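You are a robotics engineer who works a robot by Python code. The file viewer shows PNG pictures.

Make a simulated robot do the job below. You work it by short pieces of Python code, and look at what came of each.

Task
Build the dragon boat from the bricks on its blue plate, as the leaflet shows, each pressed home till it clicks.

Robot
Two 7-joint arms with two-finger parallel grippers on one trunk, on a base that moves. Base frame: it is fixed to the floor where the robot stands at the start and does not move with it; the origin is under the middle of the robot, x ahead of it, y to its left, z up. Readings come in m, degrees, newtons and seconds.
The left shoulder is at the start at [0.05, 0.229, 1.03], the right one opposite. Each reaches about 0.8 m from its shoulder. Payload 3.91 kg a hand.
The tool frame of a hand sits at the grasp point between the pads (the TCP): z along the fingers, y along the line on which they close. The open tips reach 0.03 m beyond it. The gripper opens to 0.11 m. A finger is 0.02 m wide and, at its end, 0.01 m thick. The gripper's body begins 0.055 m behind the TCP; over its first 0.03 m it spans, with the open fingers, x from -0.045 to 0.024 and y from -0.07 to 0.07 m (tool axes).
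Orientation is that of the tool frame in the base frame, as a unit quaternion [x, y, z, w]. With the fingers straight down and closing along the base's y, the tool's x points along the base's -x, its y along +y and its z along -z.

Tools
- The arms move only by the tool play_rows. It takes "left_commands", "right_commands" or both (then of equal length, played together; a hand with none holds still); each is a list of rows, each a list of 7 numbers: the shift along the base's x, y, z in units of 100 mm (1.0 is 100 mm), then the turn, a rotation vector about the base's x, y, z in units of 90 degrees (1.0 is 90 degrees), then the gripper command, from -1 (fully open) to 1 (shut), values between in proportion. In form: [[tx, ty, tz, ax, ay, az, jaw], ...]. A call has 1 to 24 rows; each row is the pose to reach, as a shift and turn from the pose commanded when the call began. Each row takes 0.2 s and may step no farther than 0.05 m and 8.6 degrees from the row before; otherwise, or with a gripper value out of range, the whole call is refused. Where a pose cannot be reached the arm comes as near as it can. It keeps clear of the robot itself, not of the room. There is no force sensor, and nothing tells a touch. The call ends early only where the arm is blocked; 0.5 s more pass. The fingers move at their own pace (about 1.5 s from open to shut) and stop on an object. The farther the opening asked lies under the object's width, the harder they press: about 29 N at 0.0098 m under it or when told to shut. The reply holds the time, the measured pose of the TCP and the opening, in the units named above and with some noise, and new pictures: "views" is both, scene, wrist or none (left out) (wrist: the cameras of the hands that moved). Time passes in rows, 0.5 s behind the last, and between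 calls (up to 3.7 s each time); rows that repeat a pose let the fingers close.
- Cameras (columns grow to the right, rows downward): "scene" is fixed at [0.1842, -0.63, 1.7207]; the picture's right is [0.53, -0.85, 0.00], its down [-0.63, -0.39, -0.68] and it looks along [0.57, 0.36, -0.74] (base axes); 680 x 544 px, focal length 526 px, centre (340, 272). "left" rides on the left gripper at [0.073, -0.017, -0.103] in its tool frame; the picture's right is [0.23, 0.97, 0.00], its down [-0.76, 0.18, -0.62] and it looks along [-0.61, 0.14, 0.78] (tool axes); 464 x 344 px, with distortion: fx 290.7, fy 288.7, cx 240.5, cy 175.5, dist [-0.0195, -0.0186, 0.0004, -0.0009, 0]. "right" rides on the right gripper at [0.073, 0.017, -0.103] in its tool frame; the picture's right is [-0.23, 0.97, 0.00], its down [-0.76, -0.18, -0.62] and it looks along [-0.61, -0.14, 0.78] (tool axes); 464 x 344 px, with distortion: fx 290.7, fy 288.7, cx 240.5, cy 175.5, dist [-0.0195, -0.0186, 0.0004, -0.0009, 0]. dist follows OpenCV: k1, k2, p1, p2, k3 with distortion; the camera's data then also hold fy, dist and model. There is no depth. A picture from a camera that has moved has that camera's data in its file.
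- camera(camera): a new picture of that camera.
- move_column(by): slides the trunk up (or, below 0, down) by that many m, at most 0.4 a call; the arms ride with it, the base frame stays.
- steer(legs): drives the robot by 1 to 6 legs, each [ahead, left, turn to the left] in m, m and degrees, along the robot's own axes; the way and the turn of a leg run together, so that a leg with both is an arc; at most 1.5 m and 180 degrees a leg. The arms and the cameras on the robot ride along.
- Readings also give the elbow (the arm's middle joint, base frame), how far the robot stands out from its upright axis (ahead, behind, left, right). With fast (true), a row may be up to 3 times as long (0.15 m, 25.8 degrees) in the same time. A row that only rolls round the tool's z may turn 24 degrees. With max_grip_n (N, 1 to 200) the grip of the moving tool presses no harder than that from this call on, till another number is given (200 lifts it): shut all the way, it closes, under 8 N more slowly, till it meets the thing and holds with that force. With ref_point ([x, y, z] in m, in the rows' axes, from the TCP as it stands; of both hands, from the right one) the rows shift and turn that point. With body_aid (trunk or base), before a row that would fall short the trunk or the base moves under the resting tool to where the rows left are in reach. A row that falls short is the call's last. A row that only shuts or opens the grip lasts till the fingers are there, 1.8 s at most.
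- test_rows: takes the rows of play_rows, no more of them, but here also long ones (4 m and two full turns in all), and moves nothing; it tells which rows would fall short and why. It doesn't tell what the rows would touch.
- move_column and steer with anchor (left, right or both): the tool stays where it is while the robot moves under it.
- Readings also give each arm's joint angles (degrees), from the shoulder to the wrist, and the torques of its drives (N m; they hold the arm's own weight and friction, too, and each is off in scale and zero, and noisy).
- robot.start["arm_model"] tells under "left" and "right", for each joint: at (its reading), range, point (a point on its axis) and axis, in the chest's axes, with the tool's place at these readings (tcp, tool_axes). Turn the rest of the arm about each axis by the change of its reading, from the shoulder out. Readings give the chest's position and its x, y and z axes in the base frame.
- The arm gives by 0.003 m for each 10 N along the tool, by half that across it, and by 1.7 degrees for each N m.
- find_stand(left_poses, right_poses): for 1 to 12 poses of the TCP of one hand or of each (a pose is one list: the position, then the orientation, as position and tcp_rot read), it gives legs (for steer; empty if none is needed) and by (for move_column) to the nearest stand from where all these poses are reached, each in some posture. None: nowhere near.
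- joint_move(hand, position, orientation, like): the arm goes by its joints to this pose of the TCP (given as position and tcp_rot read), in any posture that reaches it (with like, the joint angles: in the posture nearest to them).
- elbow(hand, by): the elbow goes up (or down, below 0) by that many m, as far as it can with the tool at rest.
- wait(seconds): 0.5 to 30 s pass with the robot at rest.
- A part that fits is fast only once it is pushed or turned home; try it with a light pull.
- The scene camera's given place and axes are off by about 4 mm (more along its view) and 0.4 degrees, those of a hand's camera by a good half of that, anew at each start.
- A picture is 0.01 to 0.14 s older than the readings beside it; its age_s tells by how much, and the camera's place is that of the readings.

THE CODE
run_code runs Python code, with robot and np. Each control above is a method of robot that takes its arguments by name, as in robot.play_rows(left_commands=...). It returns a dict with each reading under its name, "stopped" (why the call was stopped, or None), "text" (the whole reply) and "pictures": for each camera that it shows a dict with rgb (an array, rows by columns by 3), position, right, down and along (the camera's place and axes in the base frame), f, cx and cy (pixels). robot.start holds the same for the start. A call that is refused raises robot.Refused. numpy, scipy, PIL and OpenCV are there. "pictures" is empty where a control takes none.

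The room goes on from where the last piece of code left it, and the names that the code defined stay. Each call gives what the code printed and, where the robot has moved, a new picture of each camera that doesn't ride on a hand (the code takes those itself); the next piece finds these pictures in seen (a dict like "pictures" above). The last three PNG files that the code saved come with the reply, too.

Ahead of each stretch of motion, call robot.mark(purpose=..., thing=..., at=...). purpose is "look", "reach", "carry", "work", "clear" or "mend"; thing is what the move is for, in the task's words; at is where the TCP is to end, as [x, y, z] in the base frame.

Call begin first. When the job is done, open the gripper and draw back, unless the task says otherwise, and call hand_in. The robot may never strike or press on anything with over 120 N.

Request:
begin()

```text
The code runs in /workdir/runs/start0.
time_s: 0.0
left_position: [0.4167, 0.0031, 1.1195]
left_tcp_rot: [0.0, 1.0, -0.001, -0.001]
left_grip_width: 0.1099
left_joint angles: [116.9, 8.4, -74.0, 73.3, 112.1, -115.2, 73.7]
left_joint torques: [9.6, 1.33, 7.21, -1.68, -0.09, -0.22, 0.2]
left_elbow: [0.3247, 0.2537, 1.1769]
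right_position: [0.3529, -0.325, 1.102]
right_tcp_rot: [0.0, 1.0, 0.0, 0.0]
right_grip_width: 0.11
right_joint angles: [-7.7, 128.9, 33.0, 102.9, -46.8, 99.3, -149.1]
right_joint torques: [7.88, 7.05, 4.2, -2.86, 0.05, -0.05, -0.09]
right_elbow: [0.0931, -0.4649, 1.2272]
trunk travel left (down, up): [-0.25, 0.253]
robot x, y, heading: [-0.0029, -0.0031, 0.2]
stands out: [0.461, 0.295, 0.323, 0.538]
chest position: [0.0013, 0.0012, 1.0301]
chest axes: [[1.0, 0.0, 0.0], [0.0, 1.0, 0.0], [0.0, 0.0, 1.0]]
at 0 s; pictures: scene
```

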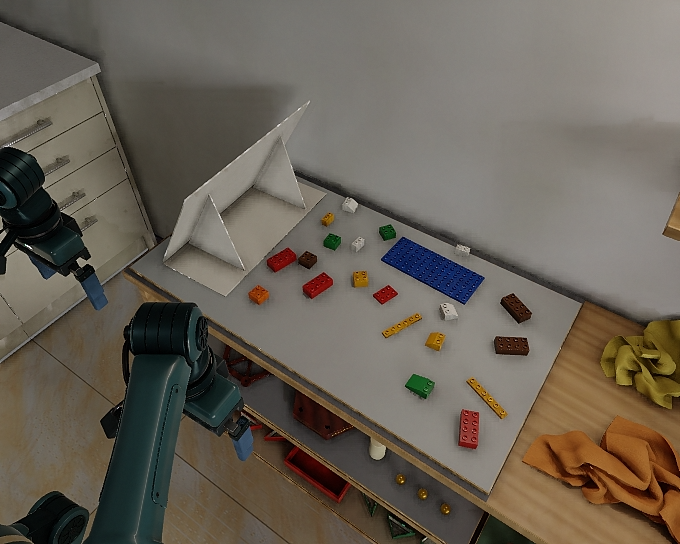

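```python
import numpy as np, cv2, json
from PIL import Image
print(robot.start.keys())
print(robot.start['text'] if 'text' in robot.start else '')
print(json.dumps(robot.start['arm_model'], default=lambda o: np.asarray(o).tolist()))
for c in ['scene','left','right']:
    r = robot.camera(camera=c)
    p = r['pictures'][c]
    print(c, {k:(v if k!='rgb' else v.shape) for k,v in p.items()})
    im = Image.fromarray(p['rgb'])
    im = im.resize((im.width*2, im.height*2), Image.LANCZOS)
    im.save(f'{c}0.png')
```

```text
dict_keys(['stopped', 'text', 'time_s', 'left_position', 'left_tcp_rot', 'left_grip_width', 'left_joint angles', 'left_joint torques', 'left_elbow', 'right_position', 'right_tcp_rot', 'right_grip_width', 'right_joint angles', 'right_joint torques', 'right_elbow', 'trunk travel left (down, up)', 'robot x, y, heading', 'stands out', 'chest position', 'chest axes', 'pictures', 'arm_model'])
time_s: 0.0
left_position: [0.4167, 0.0031, 1.1195]
left_tcp_rot: [0.0, 1.0, -0.001, -0.001]
left_grip_width: 0.1099
left_joint angles: [116.9, 8.4, -74.0, 73.3, 112.1, -115.2, 73.7]
left_joint torques: [9.6, 1.33, 7.21, -1.68, -0.09, -0.22, 0.2]
left_elbow: [0.3247, 0.2537, 1.1769]
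right_position: [0.3529, -0.325, 1.102]
right_tcp_rot: [0.0, 1.0, 0.0, 0.0]
right_grip_width: 0.11
right_joint angles: [-7.7, 128.9, 33.0, 102.9, -46.8, 99.3, -149.1]
right_joint torques: [7.88, 7.05, 4.2, -2.86, 0.05, -0.05, -0.09]
right_elbow: [0.0931, -0.4649, 1.2272]
trunk travel left (down, up): [-0.25, 0.253]
robot x, y, heading: [-0.0029, -0.0031, 0.2]
stands out: [0.461, 0.295, 0.323, 0.538]
chest position: [0.0013, 0.0012, 1.0301]
chest axes: [[1.0, 0.0, 0.0], [0.0, 1.0, 0.0], [0.0, 0.0, 1.0]]
{"left": {"at": [116.94, 8.41, -74.0, 73.29, 112.08, -115.17, 73.69], "range": [[-66.0, 170.0], [-23.0, 147.0], [-147.0, 147.0], [2.0, 144.0], [-164.0, 164.0], [-115.0, 115.0], [-172.0, 172.0]], "point": [[0.05, 0.1646, 0.0], [0.05, 0.229, 0.0], [0.132, 0.2426, 0.0417], [0.3234, 0.2553, 0.1451], [0.3647, 0.1802, 0.1928], [0.4165, 0.0029, 0.2795], [0.4165, 0.003, 0.2245]], "axis": [[0.0, -1.0, 0.0], [-0.4531, 0.0, 0.8914], [-0.8819, -0.1462, -0.4483], [0.4715, -0.2726, -0.8387], [-0.254, 0.8687, -0.4252], [-0.9598, -0.2807, -0.0001], [0.0, -0.0001, 1.0]], "slides": [false, false, false, false, false, false, false], "tcp": [0.4165, 0.003, 0.0895], "tool_axes": [[-1.0, 0.0001, 0.0], [0.0001, 1.0, 0.0001], [0.0, 0.0001, -1.0]]}, "right": {"at": [-7.68, 128.88, 32.98, 102.86, -46.82, 99.27, -149.14], "range": [[-66.0, 170.0], [-23.0, 147.0], [-147.0, 147.0], [2.0, 144.0], [-164.0, 164.0], [-115.0, 115.0], [-172.0, 172.0]], "point": [[0.05, -0.1646, 0.0], [0.05, -0.229, 0.0], [0.0578, -0.3014, 0.0579], [0.0938, -0.4635, 0.199], [0.1807, -0.4285, 0.228], [0.3535, -0.3252, 0.261], [0.3535, -0.3252, 0.206]], "axis": [[0.0, -1.0, 0.0], [-0.991, 0.0, 0.1337], [0.0839, -0.7784, 0.6221], [-0.4522, 0.5266, 0.7199], [0.847, 0.5064, 0.1616], [-0.5132, 0.8583, 0.0005], [0.0003, 0.0007, -1.0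]], "slides": [false, false, false, false, false, false, false], "tcp": [0.3535, -0.3251, 0.071], "tool_axes": [[-1.0, -0.0002, -0.0003], [-0.0002, 1.0, 0.0007], [0.0003, 0.0007, -1.0]]}}
scene {'position': array([ 0.1842, -0.63  ,  1.7207]), 'right': array([ 0.5288, -0.8487,  0.    ]), 'down': array([-0.626 , -0.39  , -0.6753]), 'along': array([ 0.5731,  0.3571, -0.7376]), 'f': 525.8, 'cx': 340.0, 'cy': 272.0, 'age_s': 0.044, 'rgb': (544, 680, 3)}
left {'position': array([ 0.3431, -0.0136,  1.2232]), 'right': array([-0.2285,  0.9736,  0.0012]), 'down': array([0.7619, 0.178 , 0.6229]), 'along': array([ 0.6062,  0.1432, -0.7824]), 'f': 290.7, 'cx': 240.5, 'cy': 175.5, 'fy': 288.7, 'dist': array([-0.0195, -0.0186,  0.0004, -0.0009,  0.    ]), 'model': 'radial', 'age_s': 0.035, 'rgb': (344, 464, 3)}
right {'position': array([ 0.2809, -0.3092,  1.2039]), 'right': array([ 2.261e-01,  9.741e-01, -8.000e-04]), 'down': array([ 0.7623, -0.1764,  0.6228]), 'along': array([ 0.6065, -0.1414, -0.7824]), 'f': 290.7, 'cx': 240.5, 'cy': 175.5, 'fy': 288.7, 'dist': array([-0.0195, -0.0186,  0.0004, -0.0009,  0.    ]), 'model': 'radial', 'age_s': 0.036, 'rgb': (344, 464, 3)}
at 0 s; pictures: scene0.png, left0.png, right0.png
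```

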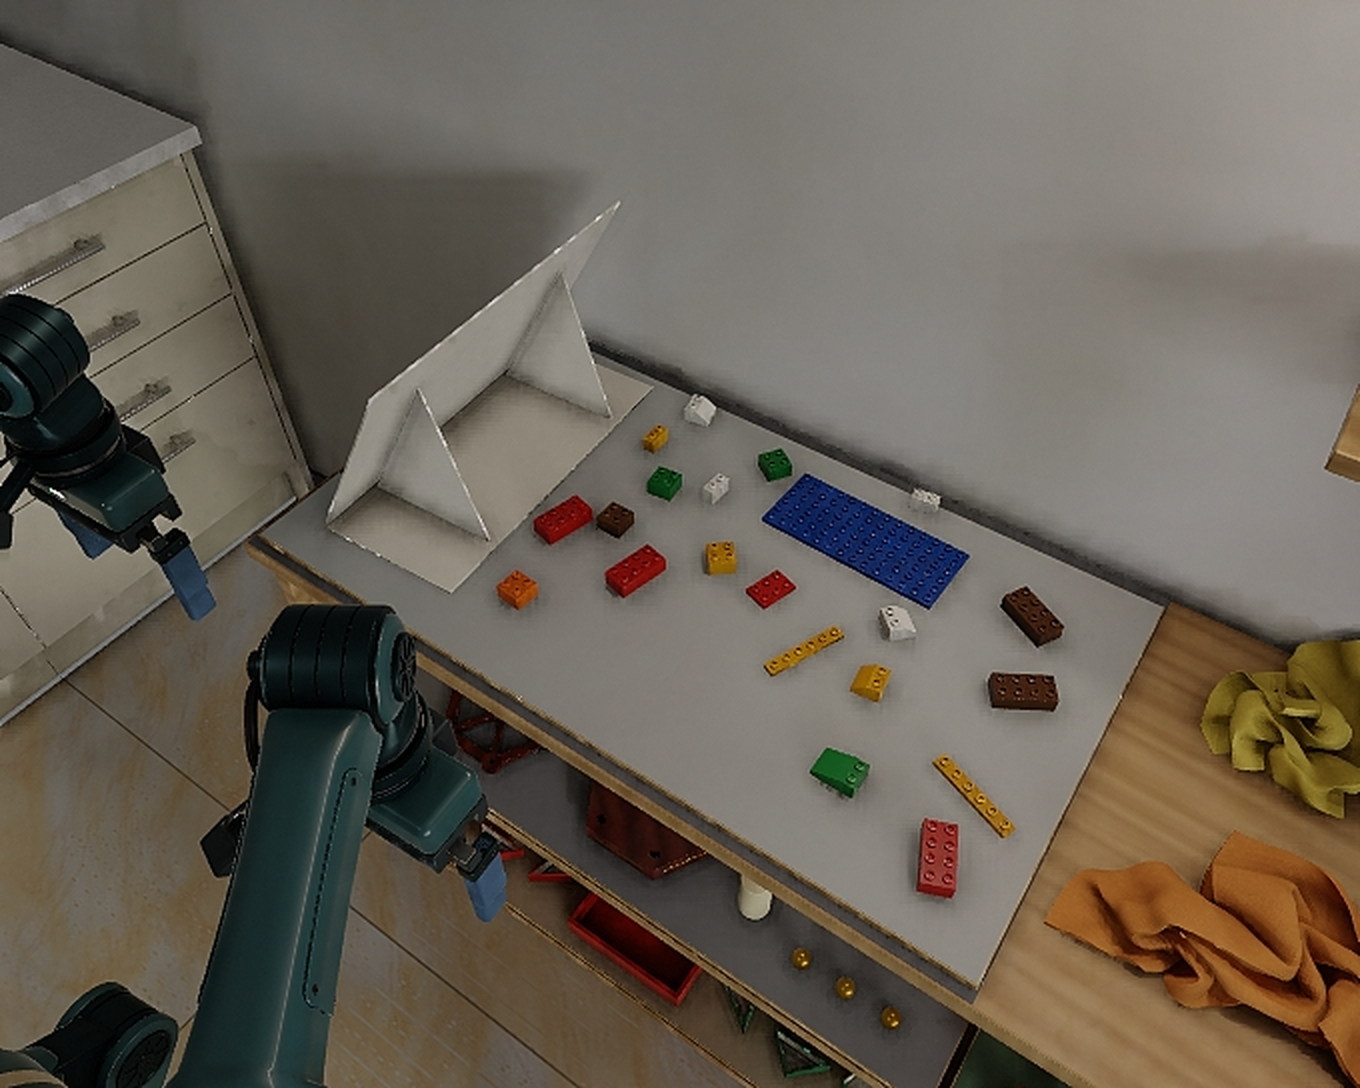

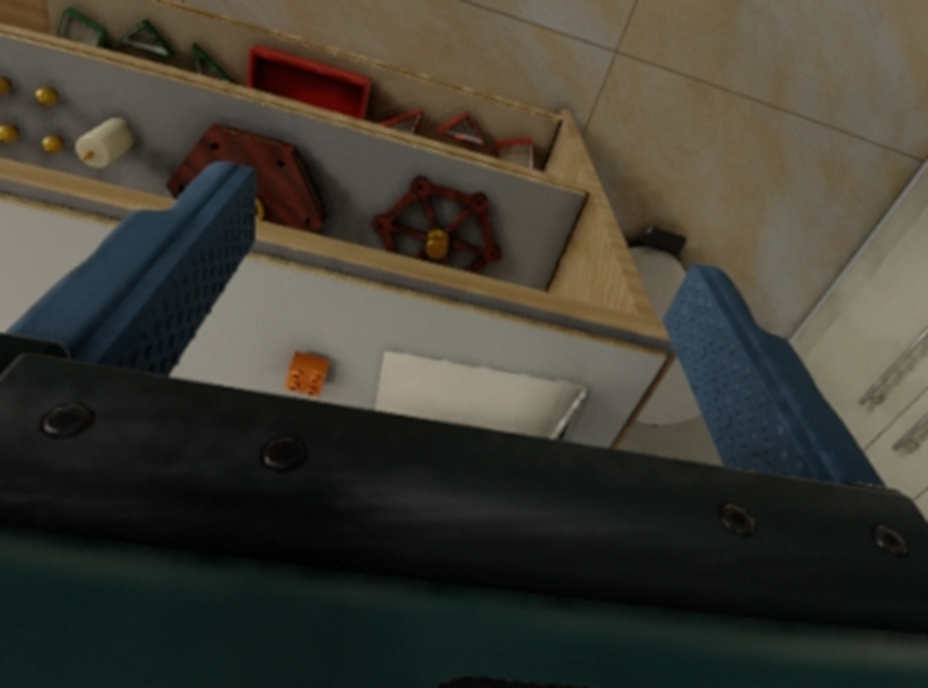

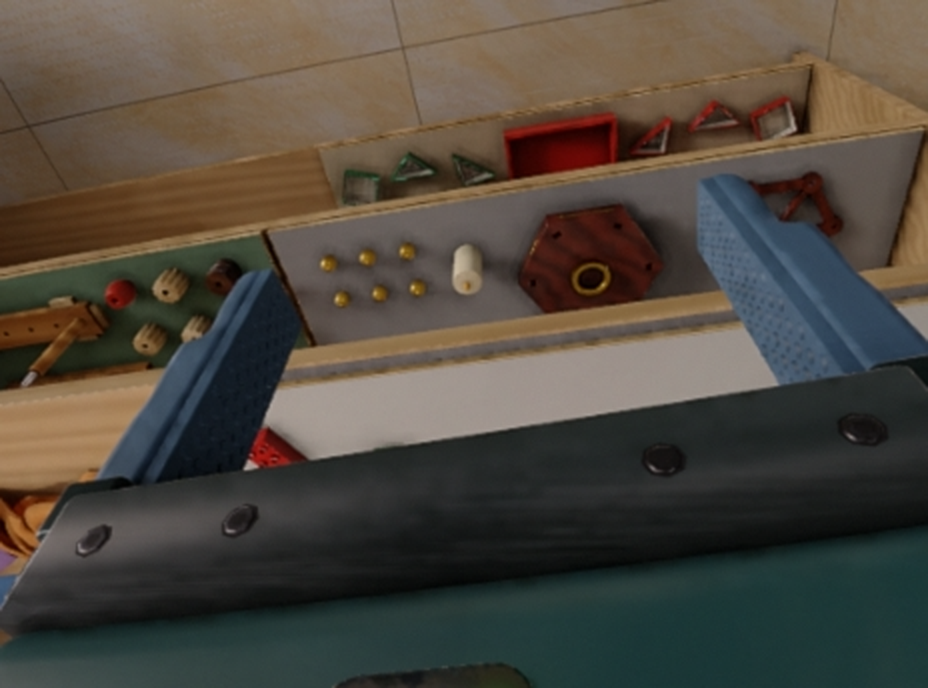

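```python
from scipy.spatial.transform import Rotation as Rot
P0 = {c: robot.camera(camera=c)['pictures'][c] for c in ['scene','left','right']}
def Kof(p):
    return np.array([[p['f'],0,p['cx']],[0,p.get('fy',p['f']),p['cy']],[0,0,1.]])
def Dof(p):
    return np.array(p.get('dist',np.zeros(5)),float)
def Rcam(p):
    M=np.stack([p['right'],p['down'],p['along']],1)
    U,S,Vt=np.linalg.svd(M); return U@Vt
def ray(p,uv):
    n=cv2.undistortPoints(np.array(uv,float).reshape(-1,1,2),Kof(p),Dof(p)).reshape(-1,2)
    d=np.c_[n,np.ones(len(n))]@Rcam(p).T
    d/=np.linalg.norm(d,axis=1,keepdims=True)
    return d if np.ndim(uv)>1 else d[0]
def onz(p,uv,z):
    d=ray(p,uv); o=np.array(p['position'])
    t=(z-o[2])/d[...,2]
    return o+d*np.asarray(t)[...,None]
def proj(p,X):
    X=np.array(X,float); Xc=(X.reshape(-1,3)-p['position'])@Rcam(p)
    uv,_=cv2.projectPoints(Xc,np.zeros(3),np.zeros(3),Kof(p),Dof(p))
    uv=uv.reshape(-1,2)
    return uv if X.ndim>1 else uv[0]
def tri(obs):
    A=np.zeros((3,3));b=np.zeros(3)
    for p,uv in obs:
        d=ray(p,uv);M=np.eye(3)-np.outer(d,d);A+=M;b+=M@p['position']
    X=np.linalg.solve(A,b)
    return X,[np.round(proj(p,X)-uv,1) for p,uv in obs]
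def crop(p,box,s,name,grid=0,gain=1.0):
    rgb=p['rgb'] if isinstance(p,dict) else p
    x0,y0,x1,y1=box
    im=cv2.resize(rgb[y0:y1,x0:x1],None,fx=s,fy=s,interpolation=cv2.INTER_CUBIC)
    im=np.clip(im.astype(float)*gain,0,255).astype(np.uint8)
    if grid:
        for x in range((x0//grid+1)*grid,x1,grid):
            X=int((x-x0+0.5)*s); cv2.line(im,(X,0),(X,8),(255,255,0),1); cv2.putText(im,str(x),(X-12,20),0,0.4,(255,255,0),1)
        for y in range((y0//grid+1)*grid,y1,grid):
            Y=int((y-y0+0.5)*s); cv2.line(im,(0,Y),(8,Y),(255,255,0),1); cv2.putText(im,str(y),(10,Y+4),0,0.4,(255,255,0),1)
    Image.fromarray(im).save(name); return im
S=P0['scene'];L=P0['left'];R=P0['right']
print(tri([(S,(452/2,591/2)),(L,(385/2,351/2))]))
print(tri([(S,(329/2,526/2)),(L,(588/2,386/2))]))
print(tri([(S,(259/2,537/2)),(L,(668/2,353/2))]))
crop(S,(235,185,395,320),8,'a.png',20,1.4)
crop(S,(365,225,545,355),7,'b.png',20,1.4)
crop(S,(370,300,545,460),7,'c.png',20,1.4)
```

```text
(array([ 0.68158388, -0.020948  ,  0.82139297]), [array([-0.5,  2.8]), array([0.4, 3.5])])
(array([0.68876603, 0.17538364, 0.81041518]), [array([-0. ,  2.6]), array([0.7, 3.1])])
(array([0.63224977, 0.23256341, 0.8109917 ]), [array([-0.2,  2.4]), array([0.6, 3. ])])
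at 0 s; pictures: a.png, b.png, c.png
```

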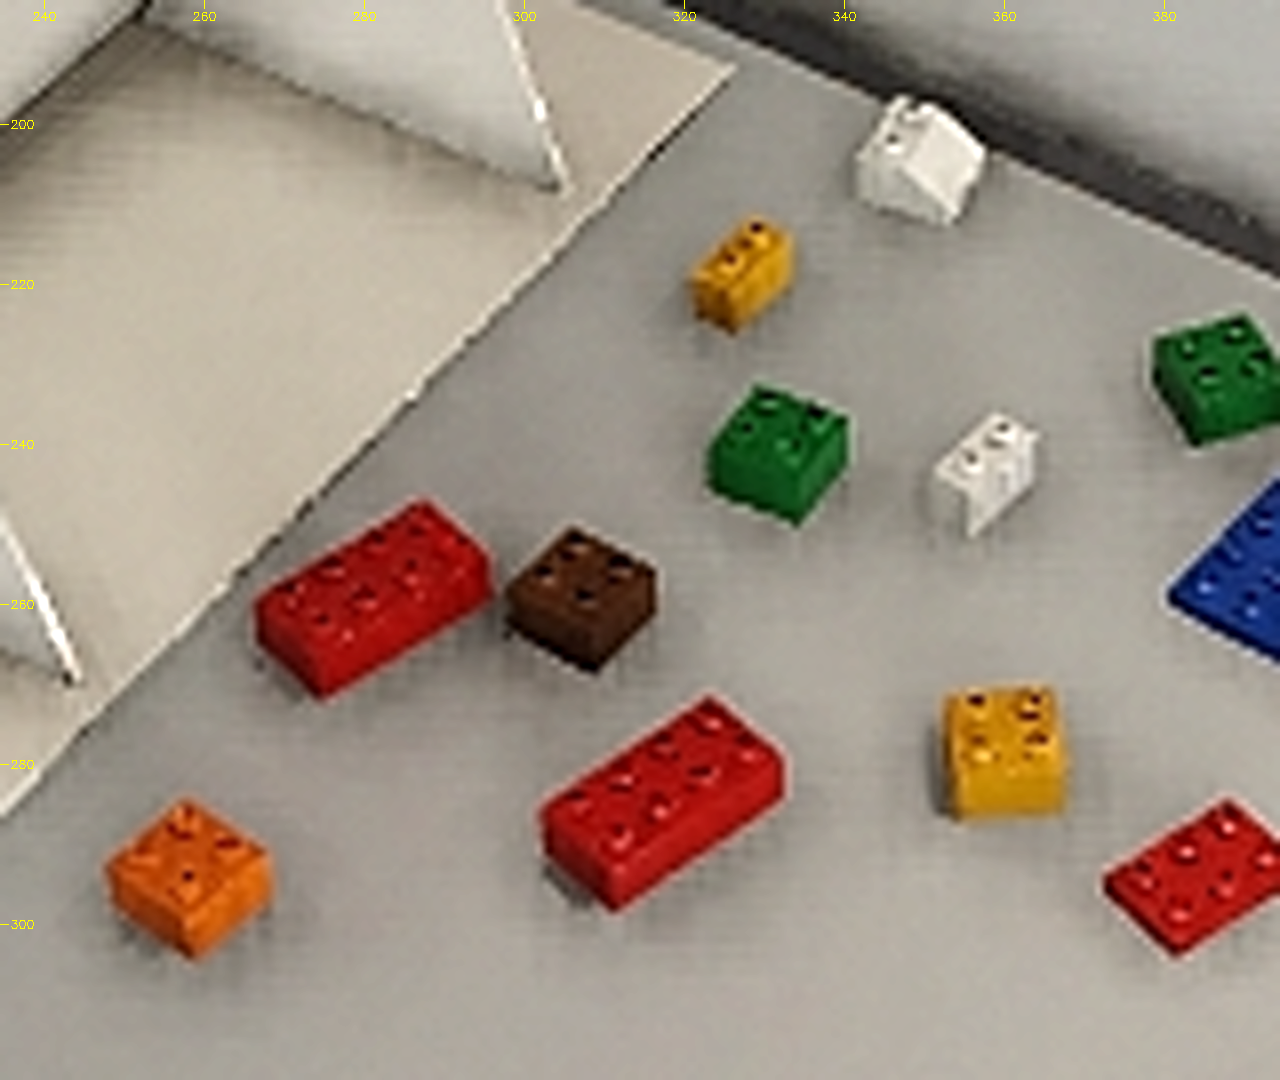

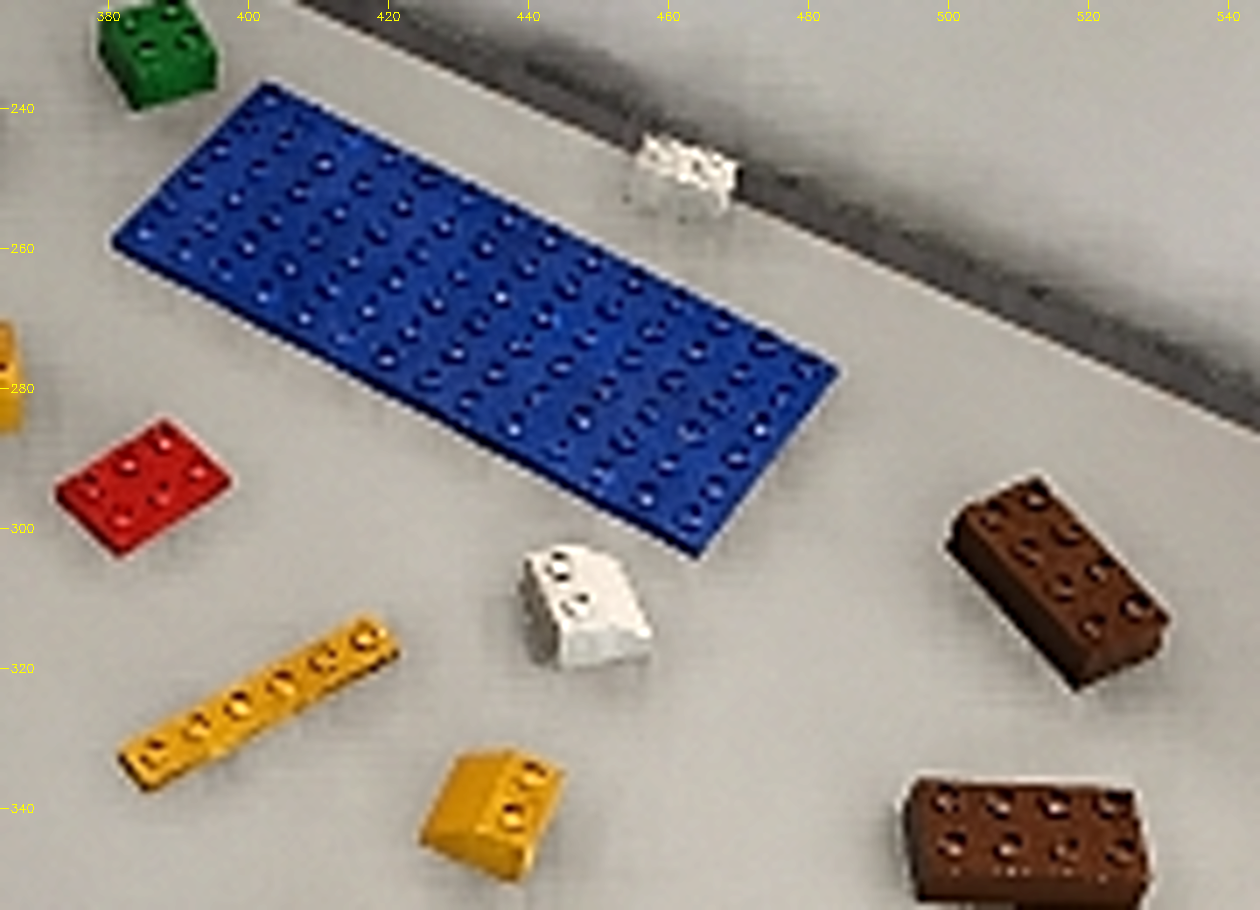

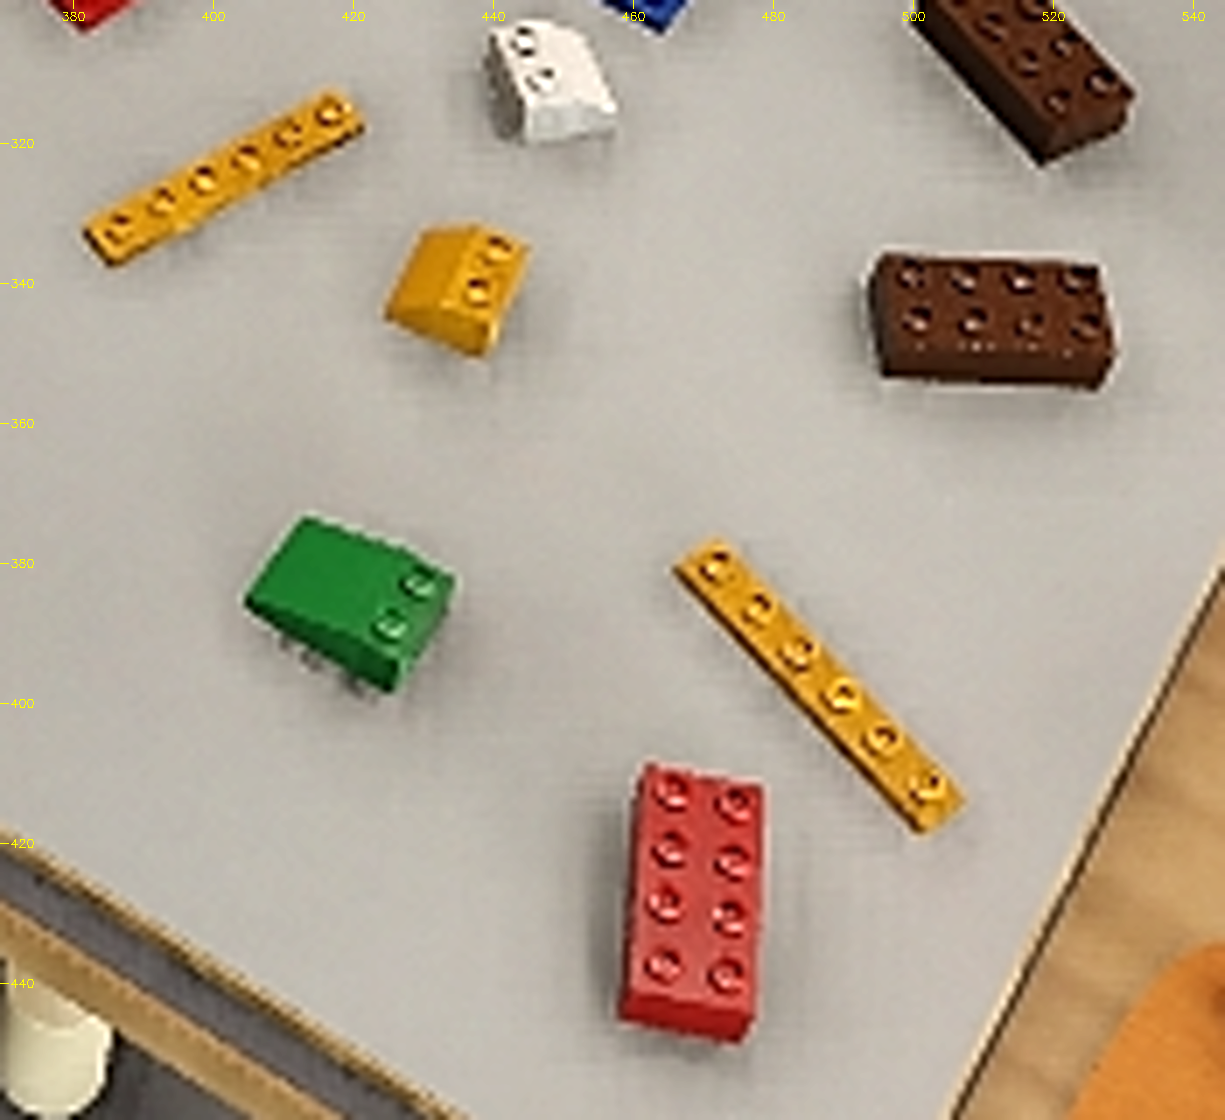

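```python
zt=0.812
pl=np.array([[402.6,236],[484,277],[464,303],[380.3,258.6]])
W=onz(S,pl,zt+0.005);print(W, np.linalg.norm(W-np.roll(W,1,0),axis=1))
bricks={'wslopeA':(349,203),'y12':(327,216),'g22a':(332,238),'w12a':(358,241),'g22b':(387,229),'r24a':(281,257),'br22':(307,256),'r24b':(317,283),'o22':(258,290),'y22':(360,275),'r23p':(385,294),'y16a':(401,325),'wslopeB':(447,309),'yslope':(437,338),'w12b':(463,247),'br24a':(516,305),'br24b':(511,343),'gslope':(420,383),'y16b':(486,397),'r24c':(469,426)}
for k,v in bricks.items(): print(k,np.round(onz(S,v,zt+(0.006 if k in('r23p','y16a','y16b') else 0.019)),3))
print('mat',onz(S,np.array([[259,537],[973,988],[1165,605],[593,348]])/2,zt))
print('stand base',onz(S,np.array([[329,526],[452,591],[653,387]])/2,zt))
for z in [1.0,1.03,1.06,1.09]: print(z,onz(S,np.array([[368,400],[619,202]])/2,z))
print([ (k,v) for k,v in robot.start.items() if k in ('stands out',)])
```

```text
[[ 1.07169603 -0.26038236  0.817     ]
 [ 1.04902911 -0.48308358  0.817     ]
 [ 0.95251482 -0.47428463  0.817     ]
 [ 0.97404695 -0.25114765  0.817     ]] [0.09808477 0.22385179 0.09691455 0.22417347]
wslopeA [ 1.095 -0.09   0.831]
y12 [ 1.022 -0.069  0.831]
g22a [ 0.961 -0.123  0.831]
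w12a [ 0.985 -0.182  0.831]
g22b [ 1.06  -0.222  0.831]
r24a [ 0.843 -0.056  0.831]
br22 [ 0.878 -0.106  0.831]
r24b [ 0.82  -0.173  0.831]
o22 [ 0.733 -0.073  0.831]
y22 [ 0.892 -0.243  0.831]
r23p [ 0.882 -0.314  0.818]
y16a [ 0.824 -0.384  0.818]
wslopeB [ 0.906 -0.452  0.831]
yslope [ 0.825 -0.466  0.831]
w12b [ 1.101 -0.407  0.831]
br24a [ 0.995 -0.575  0.831]
br24b [ 0.893 -0.599  0.831]
gslope [ 0.711 -0.483  0.831]
y16b [ 0.758 -0.601  0.818]
r24c [ 0.678 -0.597  0.831]
mat [[ 0.63737021  0.23707336  0.812     ]
 [ 0.58951118 -0.66913893  0.812     ]
 [ 1.09752207 -0.69663565  0.812     ]
 [ 1.14391311  0.11277823  0.812     ]]
stand base [[ 0.69403321  0.17990094  0.812     ]
 [ 0.69372481 -0.01016397  0.812     ]
 [ 1.11609249 -0.00618577  0.812     ]]
1.0 [[0.74497655 0.10994782 1.        ]
 [1.2222557  0.11188249 1.        ]]
1.03 [[0.72163356 0.07914661 1.03      ]
 [1.17904539 0.08100074 1.03      ]]
1.06 [[0.69829056 0.0483454  1.06      ]
 [1.13583508 0.050119   1.06      ]]
1.09 [[0.67494757 0.01754418 1.09      ]
 [1.09262477 0.01923725 1.09      ]]
[('stands out', [0.461, 0.295, 0.323, 0.538])]
at 0 s; pictures: none, as the robot has not moved
```

```python
for z in [0.7,0.8,0.85,0.9,0.95]: print(z, np.round(onz(S,np.array([[196,126],[0,218],[0,44]])/2,z),3).tolist())
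print('cab floor line',onz(S,np.array([[0,725],[312,490]])/2,0.0))
print('cab floor line L',onz(L,np.array([[790,340],[926,160]])/2,0.0))
print('shelf top front', onz(S,np.array([[248,545],[975,1010],[1190,1088]])/2,0.80))
print('L shelf', onz(L,np.array([[665,340],[0,165]])/2,0.80), onz(L,np.array([[567,110]])/2,0.0))
print('R shelf', onz(R,np.array([[800,52],[0,205]])/2,0.0), onz(R,np.array([[800,52],[0,205]])/2,0.1))
down=[0,1,0,0]
for h in ['left','right']:
    for yaw in [0,90,-90,180]:
        q=(Rot.from_euler('z',yaw,degrees=True)*Rot.from_quat(down)).as_quat().tolist()
        try:
            r=robot.find_stand(**{h+'_poses':[[1.01,-0.28,0.85]+q,[1.01,-0.46,0.85]+q,[1.01,-0.37,0.98]+q]})
            print(h,yaw,r['text'])
        except Exception as e: print(h,yaw,e)
```

```text
0.7 [[1.443, 1.334, 0.7], [1.006, 1.354, 0.7], [1.48, 2.045, 0.7]]
0.8 [[1.32, 1.142, 0.8], [0.925, 1.16, 0.8], [1.353, 1.783, 0.8]]
0.85 [[1.258, 1.045, 0.85], [0.885, 1.063, 0.85], [1.29, 1.652, 0.85]]
0.9 [[1.196, 0.949, 0.9], [0.845, 0.965, 0.9], [1.226, 1.521, 0.9]]
0.95 [[1.135, 0.853, 0.95], [0.805, 0.868, 0.95], [1.163, 1.39, 0.95]]
cab floor line [[0.43294733 1.06049179 0.        ]
 [1.2128987  1.02032949 0.        ]]
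cab floor line L [[1.0657966  1.00609749 0.        ]
 [0.54939751 1.03137272 0.        ]]
shelf top front [[ 0.62732085  0.24978247  0.8       ]
 [ 0.57853141 -0.67779466  0.8       ]
 [ 0.61260974 -0.84708835  0.8       ]]
L shelf [[ 0.61979091  0.22566735  0.8       ]
 [ 0.57723331 -0.33148944  0.8       ]] [[0.63900526 0.23658823 0.        ]]
R shelf [[ 0.63859576  0.22939735  0.        ]
 [ 0.55736827 -1.48549556  0.        ]] [[ 0.60888434  0.18465963  0.1       ]
 [ 0.53440388 -1.38778848  0.1       ]]
left 0 legs: [[0.3, -0.15, 0.0], [0.0, 0.0, -90.0]]
by: 0.0
left 90 legs: [[0.3, -0.15, 0.0], [0.0, 0.0, -90.0]]
by: 0.0
left -90 legs: [[0.3, -0.15, 0.0], [0.0, 0.0, -90.0]]
by: 0.0
left 180 legs: [[0.3, -0.15, 0.0], [0.0, 0.0, -90.0]]
by: 0.0
right 0 legs: [[0.3, -0.15, 0.0], [0.0, 0.0, 60.0]]
by: 0.0
right 90 legs: [[0.3, -0.15, 0.0], [0.0, 0.0, 60.0]]
by: 0.0
right -90 legs: [[0.3, -0.15, 0.0], [0.0, 0.0, 60.0]]
by: 0.0
right 180 legs: [[0.3, -0.15, 0.0], [0.0, 0.0, 60.0]]
by: 0.0
at 0 s; pictures: scene
```

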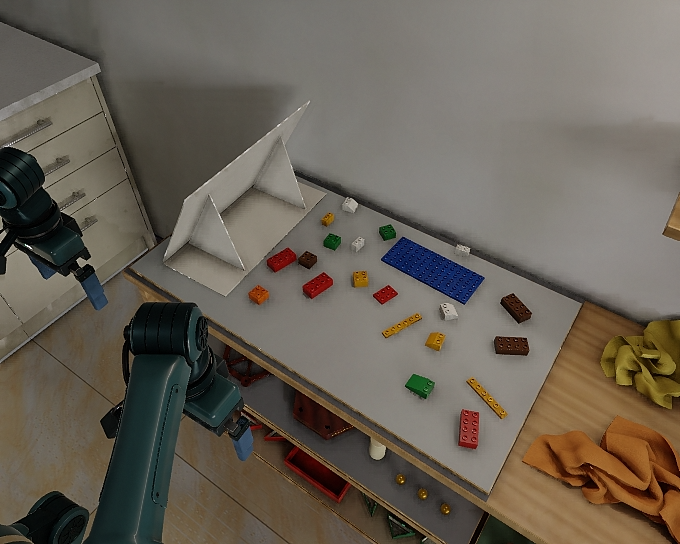

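```python
im=np.clip(S['rgb']*1.6,0,255).astype(np.uint8).copy(); im=cv2.resize(im,None,fx=2,fy=2,interpolation=cv2.INTER_CUBIC)
th=np.linspace(0,2*np.pi,100)
for z,col in [(0.05,(255,0,0)),(0.3,(0,255,0))]:
    for pts in [np.c_[0.295*np.cos(th),0.295*np.sin(th),z+0*th], np.array([[.295,.27,z],[.295,-.27,z],[-.295,-.27,z],[-.295,.27,z],[.295,.27,z]])]:
        uv=proj(S,pts)*2; cv2.polylines(im,[uv.astype(np.int32)],False,col,1)
Image.fromarray(im[600:,:800]).save('a.png')
AM=robot.start['arm_model']
def fk(h,q,all=False):
    m=AM[h]; T=np.eye(4); pts=[]
    for i in range(7):
        a=np.array(m['axis'][i],float);a/=np.linalg.norm(a);p=np.array(m['point'][i],float)
        pts.append(T[:3,:3]@p+T[:3,3])
        Rm=Rot.from_rotvec(a*np.radians(q[i]-m['at'][i])).as_matrix()
        Ti=np.eye(4);Ti[:3,:3]=Rm;Ti[:3,3]=p-Rm@p
        T=T@Ti
    Tt=np.eye(4);Tt[:3,:3]=Rot.from_matrix(np.array(m['tool_axes']).T).as_matrix();Tt[:3,3]=m['tcp']
    T=T@Tt
    return (T,np.array(pts)) if all else T
for h in AM:
    T,pts=fk(h,AM[h]['at'],True); print(h,np.linalg.norm(np.diff(pts,axis=0),axis=1))
    T,pts=fk(h,[0,0,0,0,0,0,0],True); print(np.round(T,3),np.round(pts,3))
```

```text
left [0.0644     0.09299382 0.21791469 0.09808665 0.20404759 0.05500009]
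[[-1.     0.     0.     0.05 ]
 [ 0.     1.    -0.     0.229]
 [-0.    -0.    -1.    -0.8  ]
 [ 0.     0.     0.     1.   ]] [[ 0.05   0.165  0.   ]
 [ 0.05   0.229  0.   ]
 [ 0.05   0.229 -0.093]
 [ 0.07   0.229 -0.31 ]
 [ 0.05   0.229 -0.406]
 [ 0.05   0.229 -0.61 ]
 [ 0.05   0.229 -0.665]]
right [0.0644     0.09303231 0.21790278 0.09806941 0.20400914 0.055     ]
[[-1.     0.    -0.     0.05 ]
 [ 0.     1.     0.    -0.229]
 [ 0.     0.    -1.    -0.8  ]
 [ 0.     0.     0.     1.   ]] [[ 0.05  -0.165  0.   ]
 [ 0.05  -0.229  0.   ]
 [ 0.05  -0.229 -0.093]
 [ 0.07  -0.229 -0.31 ]
 [ 0.05  -0.229 -0.406]
 [ 0.05  -0.229 -0.61 ]
 [ 0.05  -0.229 -0.665]]
at 0 s; pictures: a.png
```

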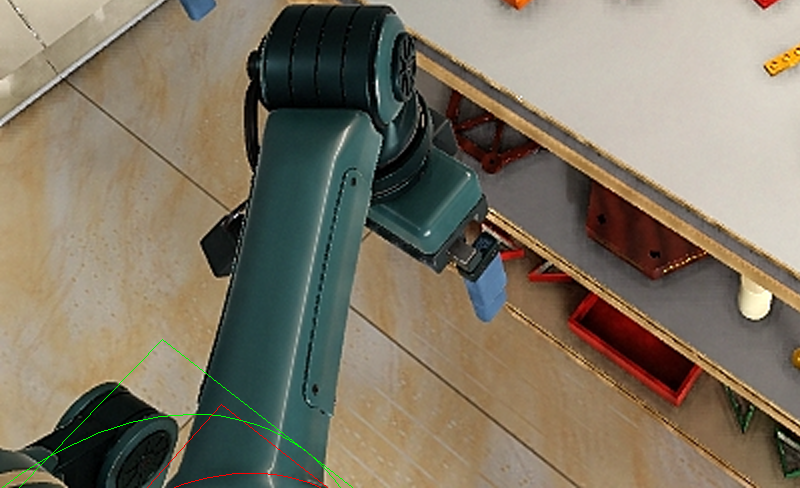

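```python
from scipy.optimize import least_squares
def chestT(x,y,hd,z=1.03):
    T=np.eye(4);T[:3,:3]=Rot.from_euler('z',hd,degrees=True).as_matrix();T[:3,3]=[x,y,z];return T
def ik(h,Tc,pos,Rm,q0,w=0.0003):
    rg=np.array(AM[h]['range']);q0=np.clip(q0,rg[:,0]+0.01,rg[:,1]-0.01)
    def f(q):
        T=Tc@fk(h,q)
        return np.r_[T[:3,3]-pos,0.2*Rot.from_matrix(T[:3,:3]@Rm.T).as_rotvec(),w*np.radians(q-q0)]
    s=least_squares(f,q0,bounds=(rg[:,0],rg[:,1]),x_scale=50)
    return s.x,np.linalg.norm(s.fun[:6])
CAM={'left':np.array([0.073,-0.017,-0.103]),'right':np.array([0.073,0.017,-0.103])}
def lookpose(target,dirn,d,up=(0,0,1),v=(-0.369,0.083,0.924),h='left'):
    v=np.array(v,float);v/=np.linalg.norm(v)
    # picture-right in tool axes
    r=np.array([0.23,0.97,0]);r-=v*(r@v);r/=np.linalg.norm(r)
    A=np.stack([r,np.cross(v,r),v],1)
    dirn=np.array(dirn,float);dirn/=np.linalg.norm(dirn)
    rw=np.cross(dirn,up);rw/=np.linalg.norm(rw)
    B=np.stack([rw,np.cross(dirn,rw),dirn],1)
    Rm=B@A.T
    return np.array(target)-d*dirn-Rm@CAM[h],Rm
lp,lR=lookpose([0.905,0.11,0.94],[0.12,-0.88,-0.47],0.40)
print(lp,np.round(lR,2))
q0=np.array(AM['left']['at'])
for base in [(0.26,0.35,-55),(0.26,0.25,-55),(0.26,0.3,-40)]:
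    Tc=chestT(*base);T0=Tc@fk('left',q0);q=q0.copy()
    dR=Rot.from_matrix(lR@T0[:3,:3].T).as_rotvec();print(base,np.degrees(np.linalg.norm(dR)))
    for s in np.linspace(0.2,1,5):
        q,e=ik('left',Tc,T0[:3,3]*(1-s)+lp*s,Rot.from_rotvec(dR*s).as_matrix()@T0[:3,:3],q);print(np.round(q),round(e,4))
rs=[robot.camera(camera='left') for i in range(8)]
print(rs[0]['text'])
print(np.std([r['pictures']['left']['position'] for r in rs],0),np.std([r['pictures']['left']['along'] for r in rs],0), np.std([r['pictures']['left']['rgb'].astype(float) for r in rs],0).mean())
```

```text
[0.86984872 0.36599227 1.04240191] [[-0.21 -0.97  0.13]
 [-0.12 -0.11 -0.99]
 [ 0.97 -0.23 -0.1 ]]
(0.26, 0.35, -55) 150.15134364294326
[ 109.   38.  -67.   98.  119. -101.   94.] 0.0
[102.  67. -64. 112. 126. -84. 100.] 0.0
[ 99.  95. -70. 116. 137. -68.  97.] 0.0
[102. 114. -82. 114. 148. -57.  95.] 0.0
[103. 125. -89. 109. 156. -47. 101.] 0.0
(0.26, 0.25, -55) 150.15134364294326
[ 110.   41.  -67.  101.  121. -101.   95.] 0.0
[104.  75. -64. 116. 130. -85.  99.] 0.0
[105. 105. -73. 118. 142. -75.  93.] 0.0
[108. 124. -82. 111. 150. -72.  92.] 0.0
[109. 132. -87.  99. 155. -67. 100.] 0.0
(0.26, 0.3, -40) 139.51131614540282
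[ 109.   33.  -68.   91.  119. -103.   90.] 0.0
[100.  57. -64. 101. 125. -88.  96.] 0.0
[ 92.  79. -65. 105. 136. -73.  96.] 0.0
[ 89.  95. -73. 105. 152. -58.  91.] 0.0
[ 99. 105. -91. 102. 164. -48.  93.] 0.0
taken
[5.55111512e-17 0.00000000e+00 0.00000000e+00] [0. 0. 0.] 3.308725629702024
at 0 s; pictures: none, as the robot has not moved
```

```python
from scipy.spatial.transform import Slerp
LAST={'r':robot.start}
cmd={}
def meas(h,r=None):
    r=r or LAST['r']
    return np.array(r[h+'_position'],float),Rot.from_quat(r[h+'_tcp_rot']).as_matrix()
def sync():
    for h in ['left','right']:
        p,Rm=meas(h); cmd[h]=[p,Rm,cmd[h][2] if h in cmd else -1.0]
sync()
def show(r,h='left'):
    print('t',r['time_s'],'stopped',r['stopped'],'|',r[h+'_position'],r[h+'_tcp_rot'],'w',r[h+'_grip_width'],'q',r[h+'_joint angles'],'elb',r[h+'_elbow'],'base',r['robot x, y, heading'],'chest',r['chest position'])
def leg_to(x,y,hd):
    x0,y0,h0=LAST['r']['robot x, y, heading']
    D=Rot.from_euler('z',-h0,degrees=True).apply([x-x0,y-y0,0])[:2]
    t=np.radians(hd-h0)
    if abs(t)<1e-4: return [float(D[0]),float(D[1]),0.0]
    M=np.array([[np.sin(t),-(1-np.cos(t))],[1-np.cos(t),np.sin(t)]])/t
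    a=np.linalg.solve(M,D); return [float(a[0]),float(a[1]),float(hd-h0)]
def jawof(w): return float(np.clip(1-2*w/0.11,-1,1))
def mkrows(h,wps,jaw=None,vmax=0.04,wmax=7.5,nmin=1,blend=0.0,ease=True):
    """wps: list of (pos,R); one flowing path from the commanded pose"""
    p0,R0,j0=cmd[h]
    Ps=[p0]+[np.array(w[0],float) for w in wps]; Rs=[R0]+[w[1] for w in wps]
    dp=[];dr=[]
    for i in range(len(wps)):
        rv=Rot.from_matrix(Rs[i+1]@Rs[i].T).as_rotvec()
        if len(wps[i])>2 and wps[i][2] is not None: rv=np.array(wps[i][2])
        vm=wps[i][3] if len(wps[i])>3 else vmax
        n=max(np.linalg.norm(Ps[i+1]-Ps[i])/vm,np.degrees(np.linalg.norm(rv))/wmax,1e-3)
        m=max(int(np.ceil(n*20)),1)
        for k in range(1,m+1):
            dp.append(np.r_[Ps[i]+(Ps[i+1]-Ps[i])*k/m,n/m]); dr.append(Rot.from_rotvec(rv*k/m).as_matrix()@Rs[i])
    dp=np.array(dp); tt=np.r_[0,np.cumsum(dp[:,3])]; PP=np.vstack([p0,dp[:,:3]]); RR=Rot.from_matrix(np.array([R0]+dr))
    Tt=tt[-1]; sl=Slerp(tt,RR)
    def at(t):
        t=np.clip(t,0,Tt); return np.array([np.interp(t,tt,PP[:,k]) for k in range(3)])
    N=max(int(np.ceil(Tt+(1.0 if ease and Tt>1.5 else 0))),nmin)
    wts=np.ones(N)
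    if ease and N>2: wts[0]=wts[-1]=0.5
    ts=np.cumsum(wts)/wts.sum()*Tt; ts[-1]=Tt
    out=[]
    for t in ts:
        b=min(blend,t,Tt-t)
        p=np.mean([at(t+u*b) for u in np.linspace(-1,1,9)],0)
        out.append((p,sl(min(t,Tt)).as_matrix(),j0 if jaw is None else jaw))
    return out
def torows(h,poses):
    p0,R0,_=cmd[h]
    return [np.r_[(p-p0)/0.1,Rot.from_matrix(Rm@R0.T).as_rotvec()/(np.pi/2),j].tolist() for p,Rm,j in poses]
def play(h,poses,views='wrist',quiet=False,**kw):
    for i in range(0,len(poses),24):
        ch=poses[i:i+24]
        a={h+'_commands':torows(h,ch)}
        if views and i+24>=len(poses): a['views']=views
        r=robot.play_rows(**a,**kw); LAST['r']=r
        cmd[h]=[ch[-1][0].copy(),ch[-1][1].copy(),ch[-1][2]]
        if r['stopped']:
            print('STOPPED',r['text']); p,Rm=meas(h); cmd[h][0]=p;cmd[h][1]=Rm; break
    if not quiet: show(r,h)
    return r
def test(h,poses):
    idx=np.unique(np.linspace(0,len(poses)-1,min(24,len(poses))).round().astype(int))
    return robot.test_rows(**{h+'_commands':torows(h,[poses[i] for i in idx])})['text']
def snap(h='left',n=8):
    ps=[robot.camera(camera=h)['pictures'][h] for i in range(n)]
    p=dict(ps[-1]); p['f32']=np.mean([q['rgb'].astype(np.float32) for q in ps],0); p['rgb']=np.clip(p['f32']+0.5,0,255).astype(np.uint8)
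    if h!='scene': p['tcp'],p['R']=meas(h); p['cmd']=(cmd[h][0].copy(),cmd[h][1].copy())
    return p
def save(p,name,s=2,gain=1.0,rot=False):
    im=cv2.resize(p['rgb'],None,fx=s,fy=s,interpolation=cv2.INTER_CUBIC)
    im=np.clip(im*gain,0,255).astype(np.uint8)
    if rot: im=im[::-1,::-1]
    Image.fromarray(im).save(name)
S=snap('scene',12)
robot.mark(purpose='look',thing='leaflet',at=lp.tolist())
r=robot.steer(legs=[leg_to(0.25,0.30,-45)]);LAST['r']=r;sync();print(r['text'])
ps=mkrows('left',[(lp,lR)])
print(len(ps),test('left',ps))
```

```text
time_s: 3.8
left_position: [0.5525, 0.0118, 1.1191]
left_tcp_rot: [0.378, 0.926, 0.0, 0.0]
left_grip_width: 0.1099
left_joint angles: [116.9, 8.4, -74.0, 73.3, 112.1, -115.2, 73.7]
left_joint torques: [9.84, 1.48, 7.53, -1.31, -0.1, -0.15, 0.16]
left_elbow: [0.6621, 0.258, 1.1721]
right_position: [0.278, -0.1784, 1.1009]
right_tcp_rot: [0.377, 0.926, 0.0, 0.0]
right_grip_width: 0.11
right_joint angles: [-7.7, 128.9, 33.0, 102.9, -46.8, 99.3, -149.1]
right_joint torques: [7.73, 7.55, 4.19, -3.02, 0.07, -0.03, -0.1]
right_elbow: [-0.0037, -0.0964, 1.2272]
trunk travel left (down, up): [-0.25, 0.253]
robot x, y, heading: [0.2519, 0.3017, -44.3]
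stands out: [0.462, 0.295, 0.323, 0.538]
chest position: [0.2516, 0.3017, 1.0298]
chest axes: [[0.7151, -0.699, -0.0002], [0.699, 0.7151, -0.0003], [0.0004, 0.0001, 1.0]]
21 every row is in reach
at 4 s; pictures: scene
```

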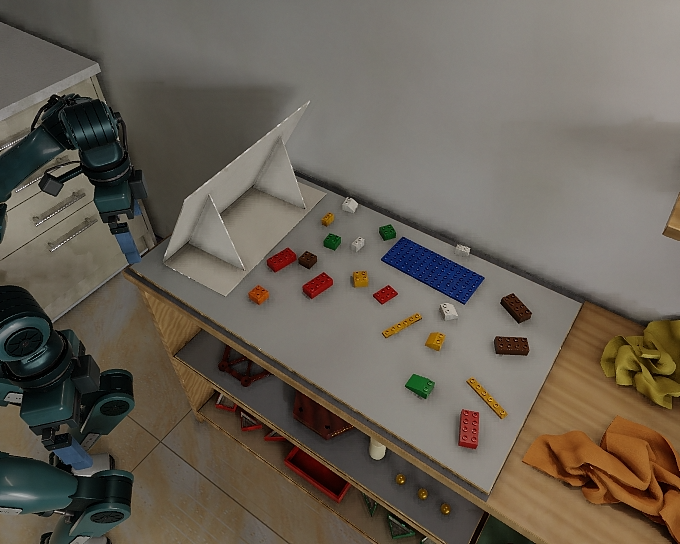

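```python
Rm=Slerp([0,1],Rot.from_matrix([cmd['left'][1],lR]))(0.5).as_matrix()
ps=mkrows('left',[([0.68,0.24,1.11],Rm),(lp,lR)],blend=4)
print(len(ps),test('left',ps))
r=play('left',ps)
LF=[snap('left',12)]
save(LF[0],'a.png',3)
```

```text
21 every row is in reach
t 8.6 stopped None | [0.8681, 0.3667, 1.0419] [0.497, -0.55, 0.551, 0.383] w 0.1099 q [109.1, 111.5, -96.3, 101.7, 157.4, -51.3, 98.2] elb [0.5944, 0.7047, 0.9974] base [0.2518, 0.3017, -44.3] chest [0.2512, 0.3016, 1.0295]
at 9 s; pictures: scene, a.png
```

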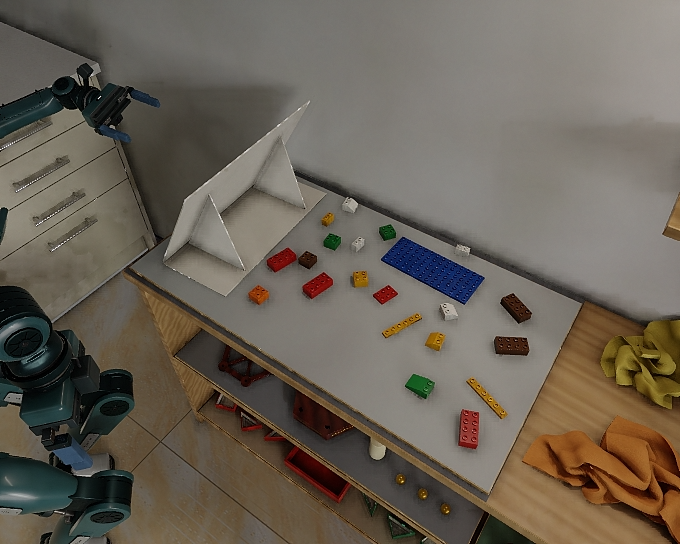

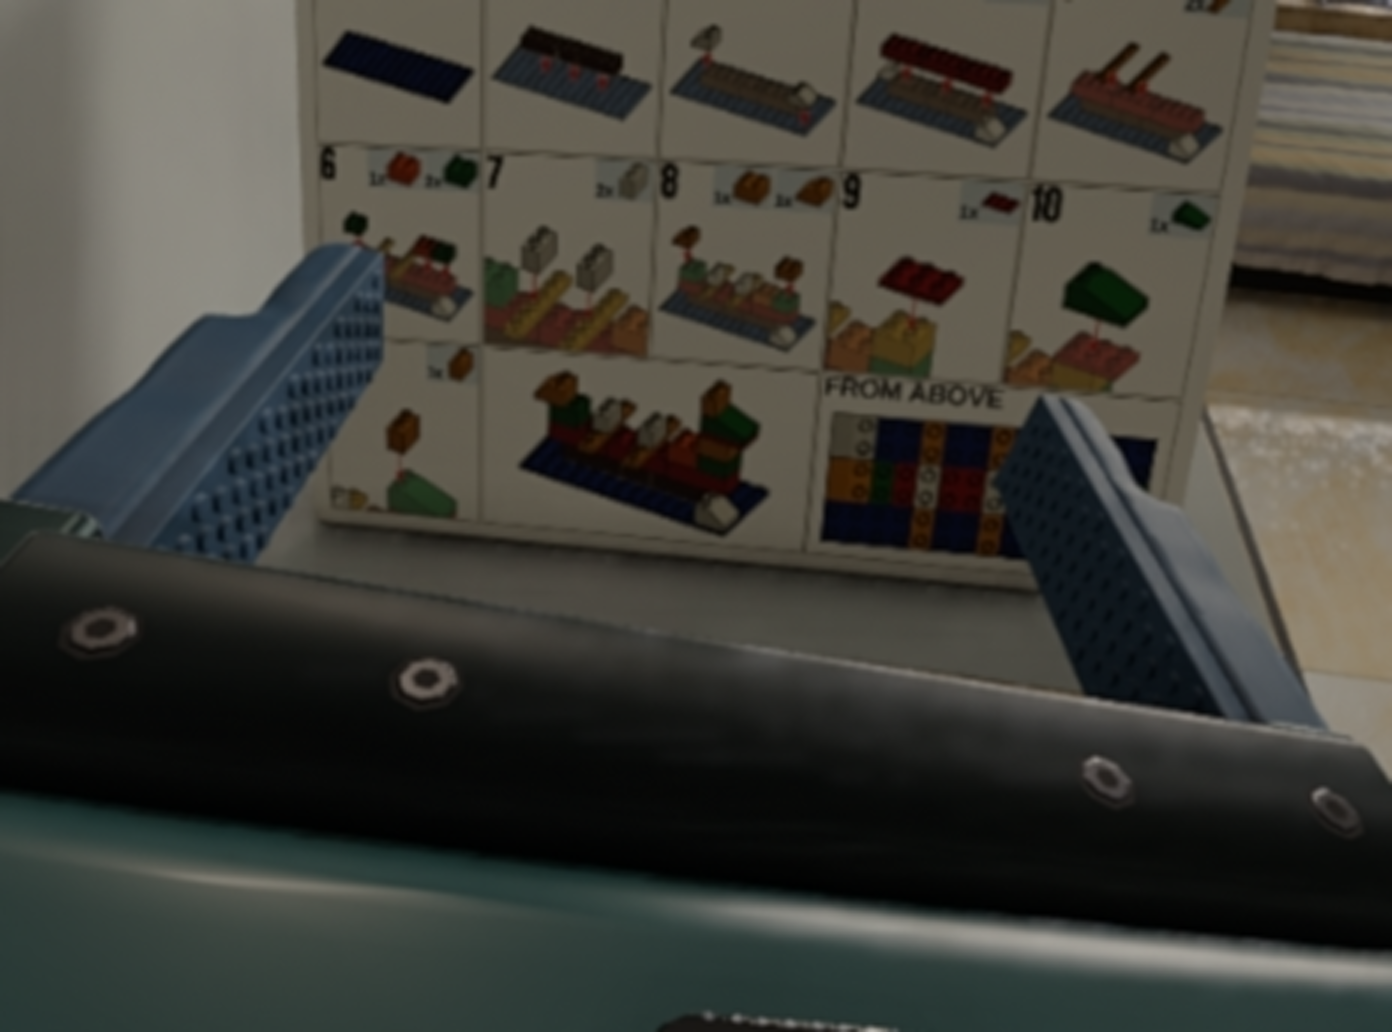

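```python
b0=np.array([0.905,0.182,0.814]); t0=np.array([0.905,0.040,1.069])
ev=(t0-b0)/np.linalg.norm(t0-b0); eu=np.array([-1.,0,0]); en=np.cross(eu,ev); print(en,np.linalg.norm(t0-b0))
def onleaf(p,uv):
    d=ray(p,uv);o=p['position'];t=((b0-o)@en)/(d@en);X=o+d*t
    return np.array([(X-b0)@eu,(X-b0)@ev])
for uv in [(322,520),(320,145),(1220,190),(1180,400),(820,372),(805,552),(480,345),(570,70),(1135,100),(1035,590)]:
    print(uv,np.round(onleaf(LF[0],np.array(uv)/3),3))
def rect(p,name,box=(-0.22,0.22,-0.01,0.31),s=3500,gain=1.8):
    u=np.arange(box[0],box[1],1/s);v=np.arange(box[3],box[2],-1/s)
    U,V=np.meshgrid(u,v);X=b0+U[...,None]*eu+V[...,None]*ev
    uv=proj(p,X.reshape(-1,3)).reshape(len(v),len(u),2).astype(np.float32)
    im=cv2.remap(p['f32'],uv[...,0],uv[...,1],cv2.INTER_LANCZOS4)
    im=im+1.0*(im-cv2.GaussianBlur(im,(0,0),s*0.0009))
    Image.fromarray(np.clip(im*gain,0,255).astype(np.uint8)).save(name)
tg=b0+eu*(-0.035)+ev*0.215
p1,R1=lookpose(tg,[0.10,-0.88,-0.47],0.235)
print(p1,[(p1+R1@np.array([0,s*0.06,0.03])-b0)@en for s in (1,-1)])
ps=mkrows('left',[(p1,R1)]);print(test('left',ps))
robot.mark(purpose='look',thing='leaflet',at=p1.tolist())
r=play('left',ps)
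LF.append(snap('left',16));save(LF[-1],'a.png',3,1.6)
```

```text
[0.         0.87367201 0.48651539] 0.29187154708878355
(322, 520) [-0.19   0.011]
(320, 145) [-0.181  0.188]
(1220, 190) [0.206 0.19 ]
(1180, 400) [0.206 0.103]
(820, 372) [0.05  0.103]
(805, 552) [0.051 0.018]
(480, 345) [-0.107  0.104]
(570, 70) [-0.067  0.223]
(1135, 100) [0.167 0.222]
(1035, 590) [0.159 0.01 ]
[0.92705516 0.18917922 1.02719503] [np.float64(0.07160492010331704), np.float64(0.09363700785600888)]
left hand would fall short: row 5, 6 (row 5: joint 5 at its end (1 is at the shoulder); short by 0.036 m and 0.0 degrees; another posture of the arm reaches the last pose; with body_aid the robot looks for a place from which the rows are in reach)
t 10.2 stopped None | [0.9112, 0.2404, 1.0329] [-0.495, 0.553, -0.55, -0.385] w 0.1099 q [110.9, 90.7, -106.6, 95.2, 164.2, -35.9, 92.4] elb [0.6763, 0.6424, 1.029] base [0.2518, 0.3017, -44.3] chest [0.253, 0.302, 1.0289]
at 10 s; pictures: scene, a.png
```

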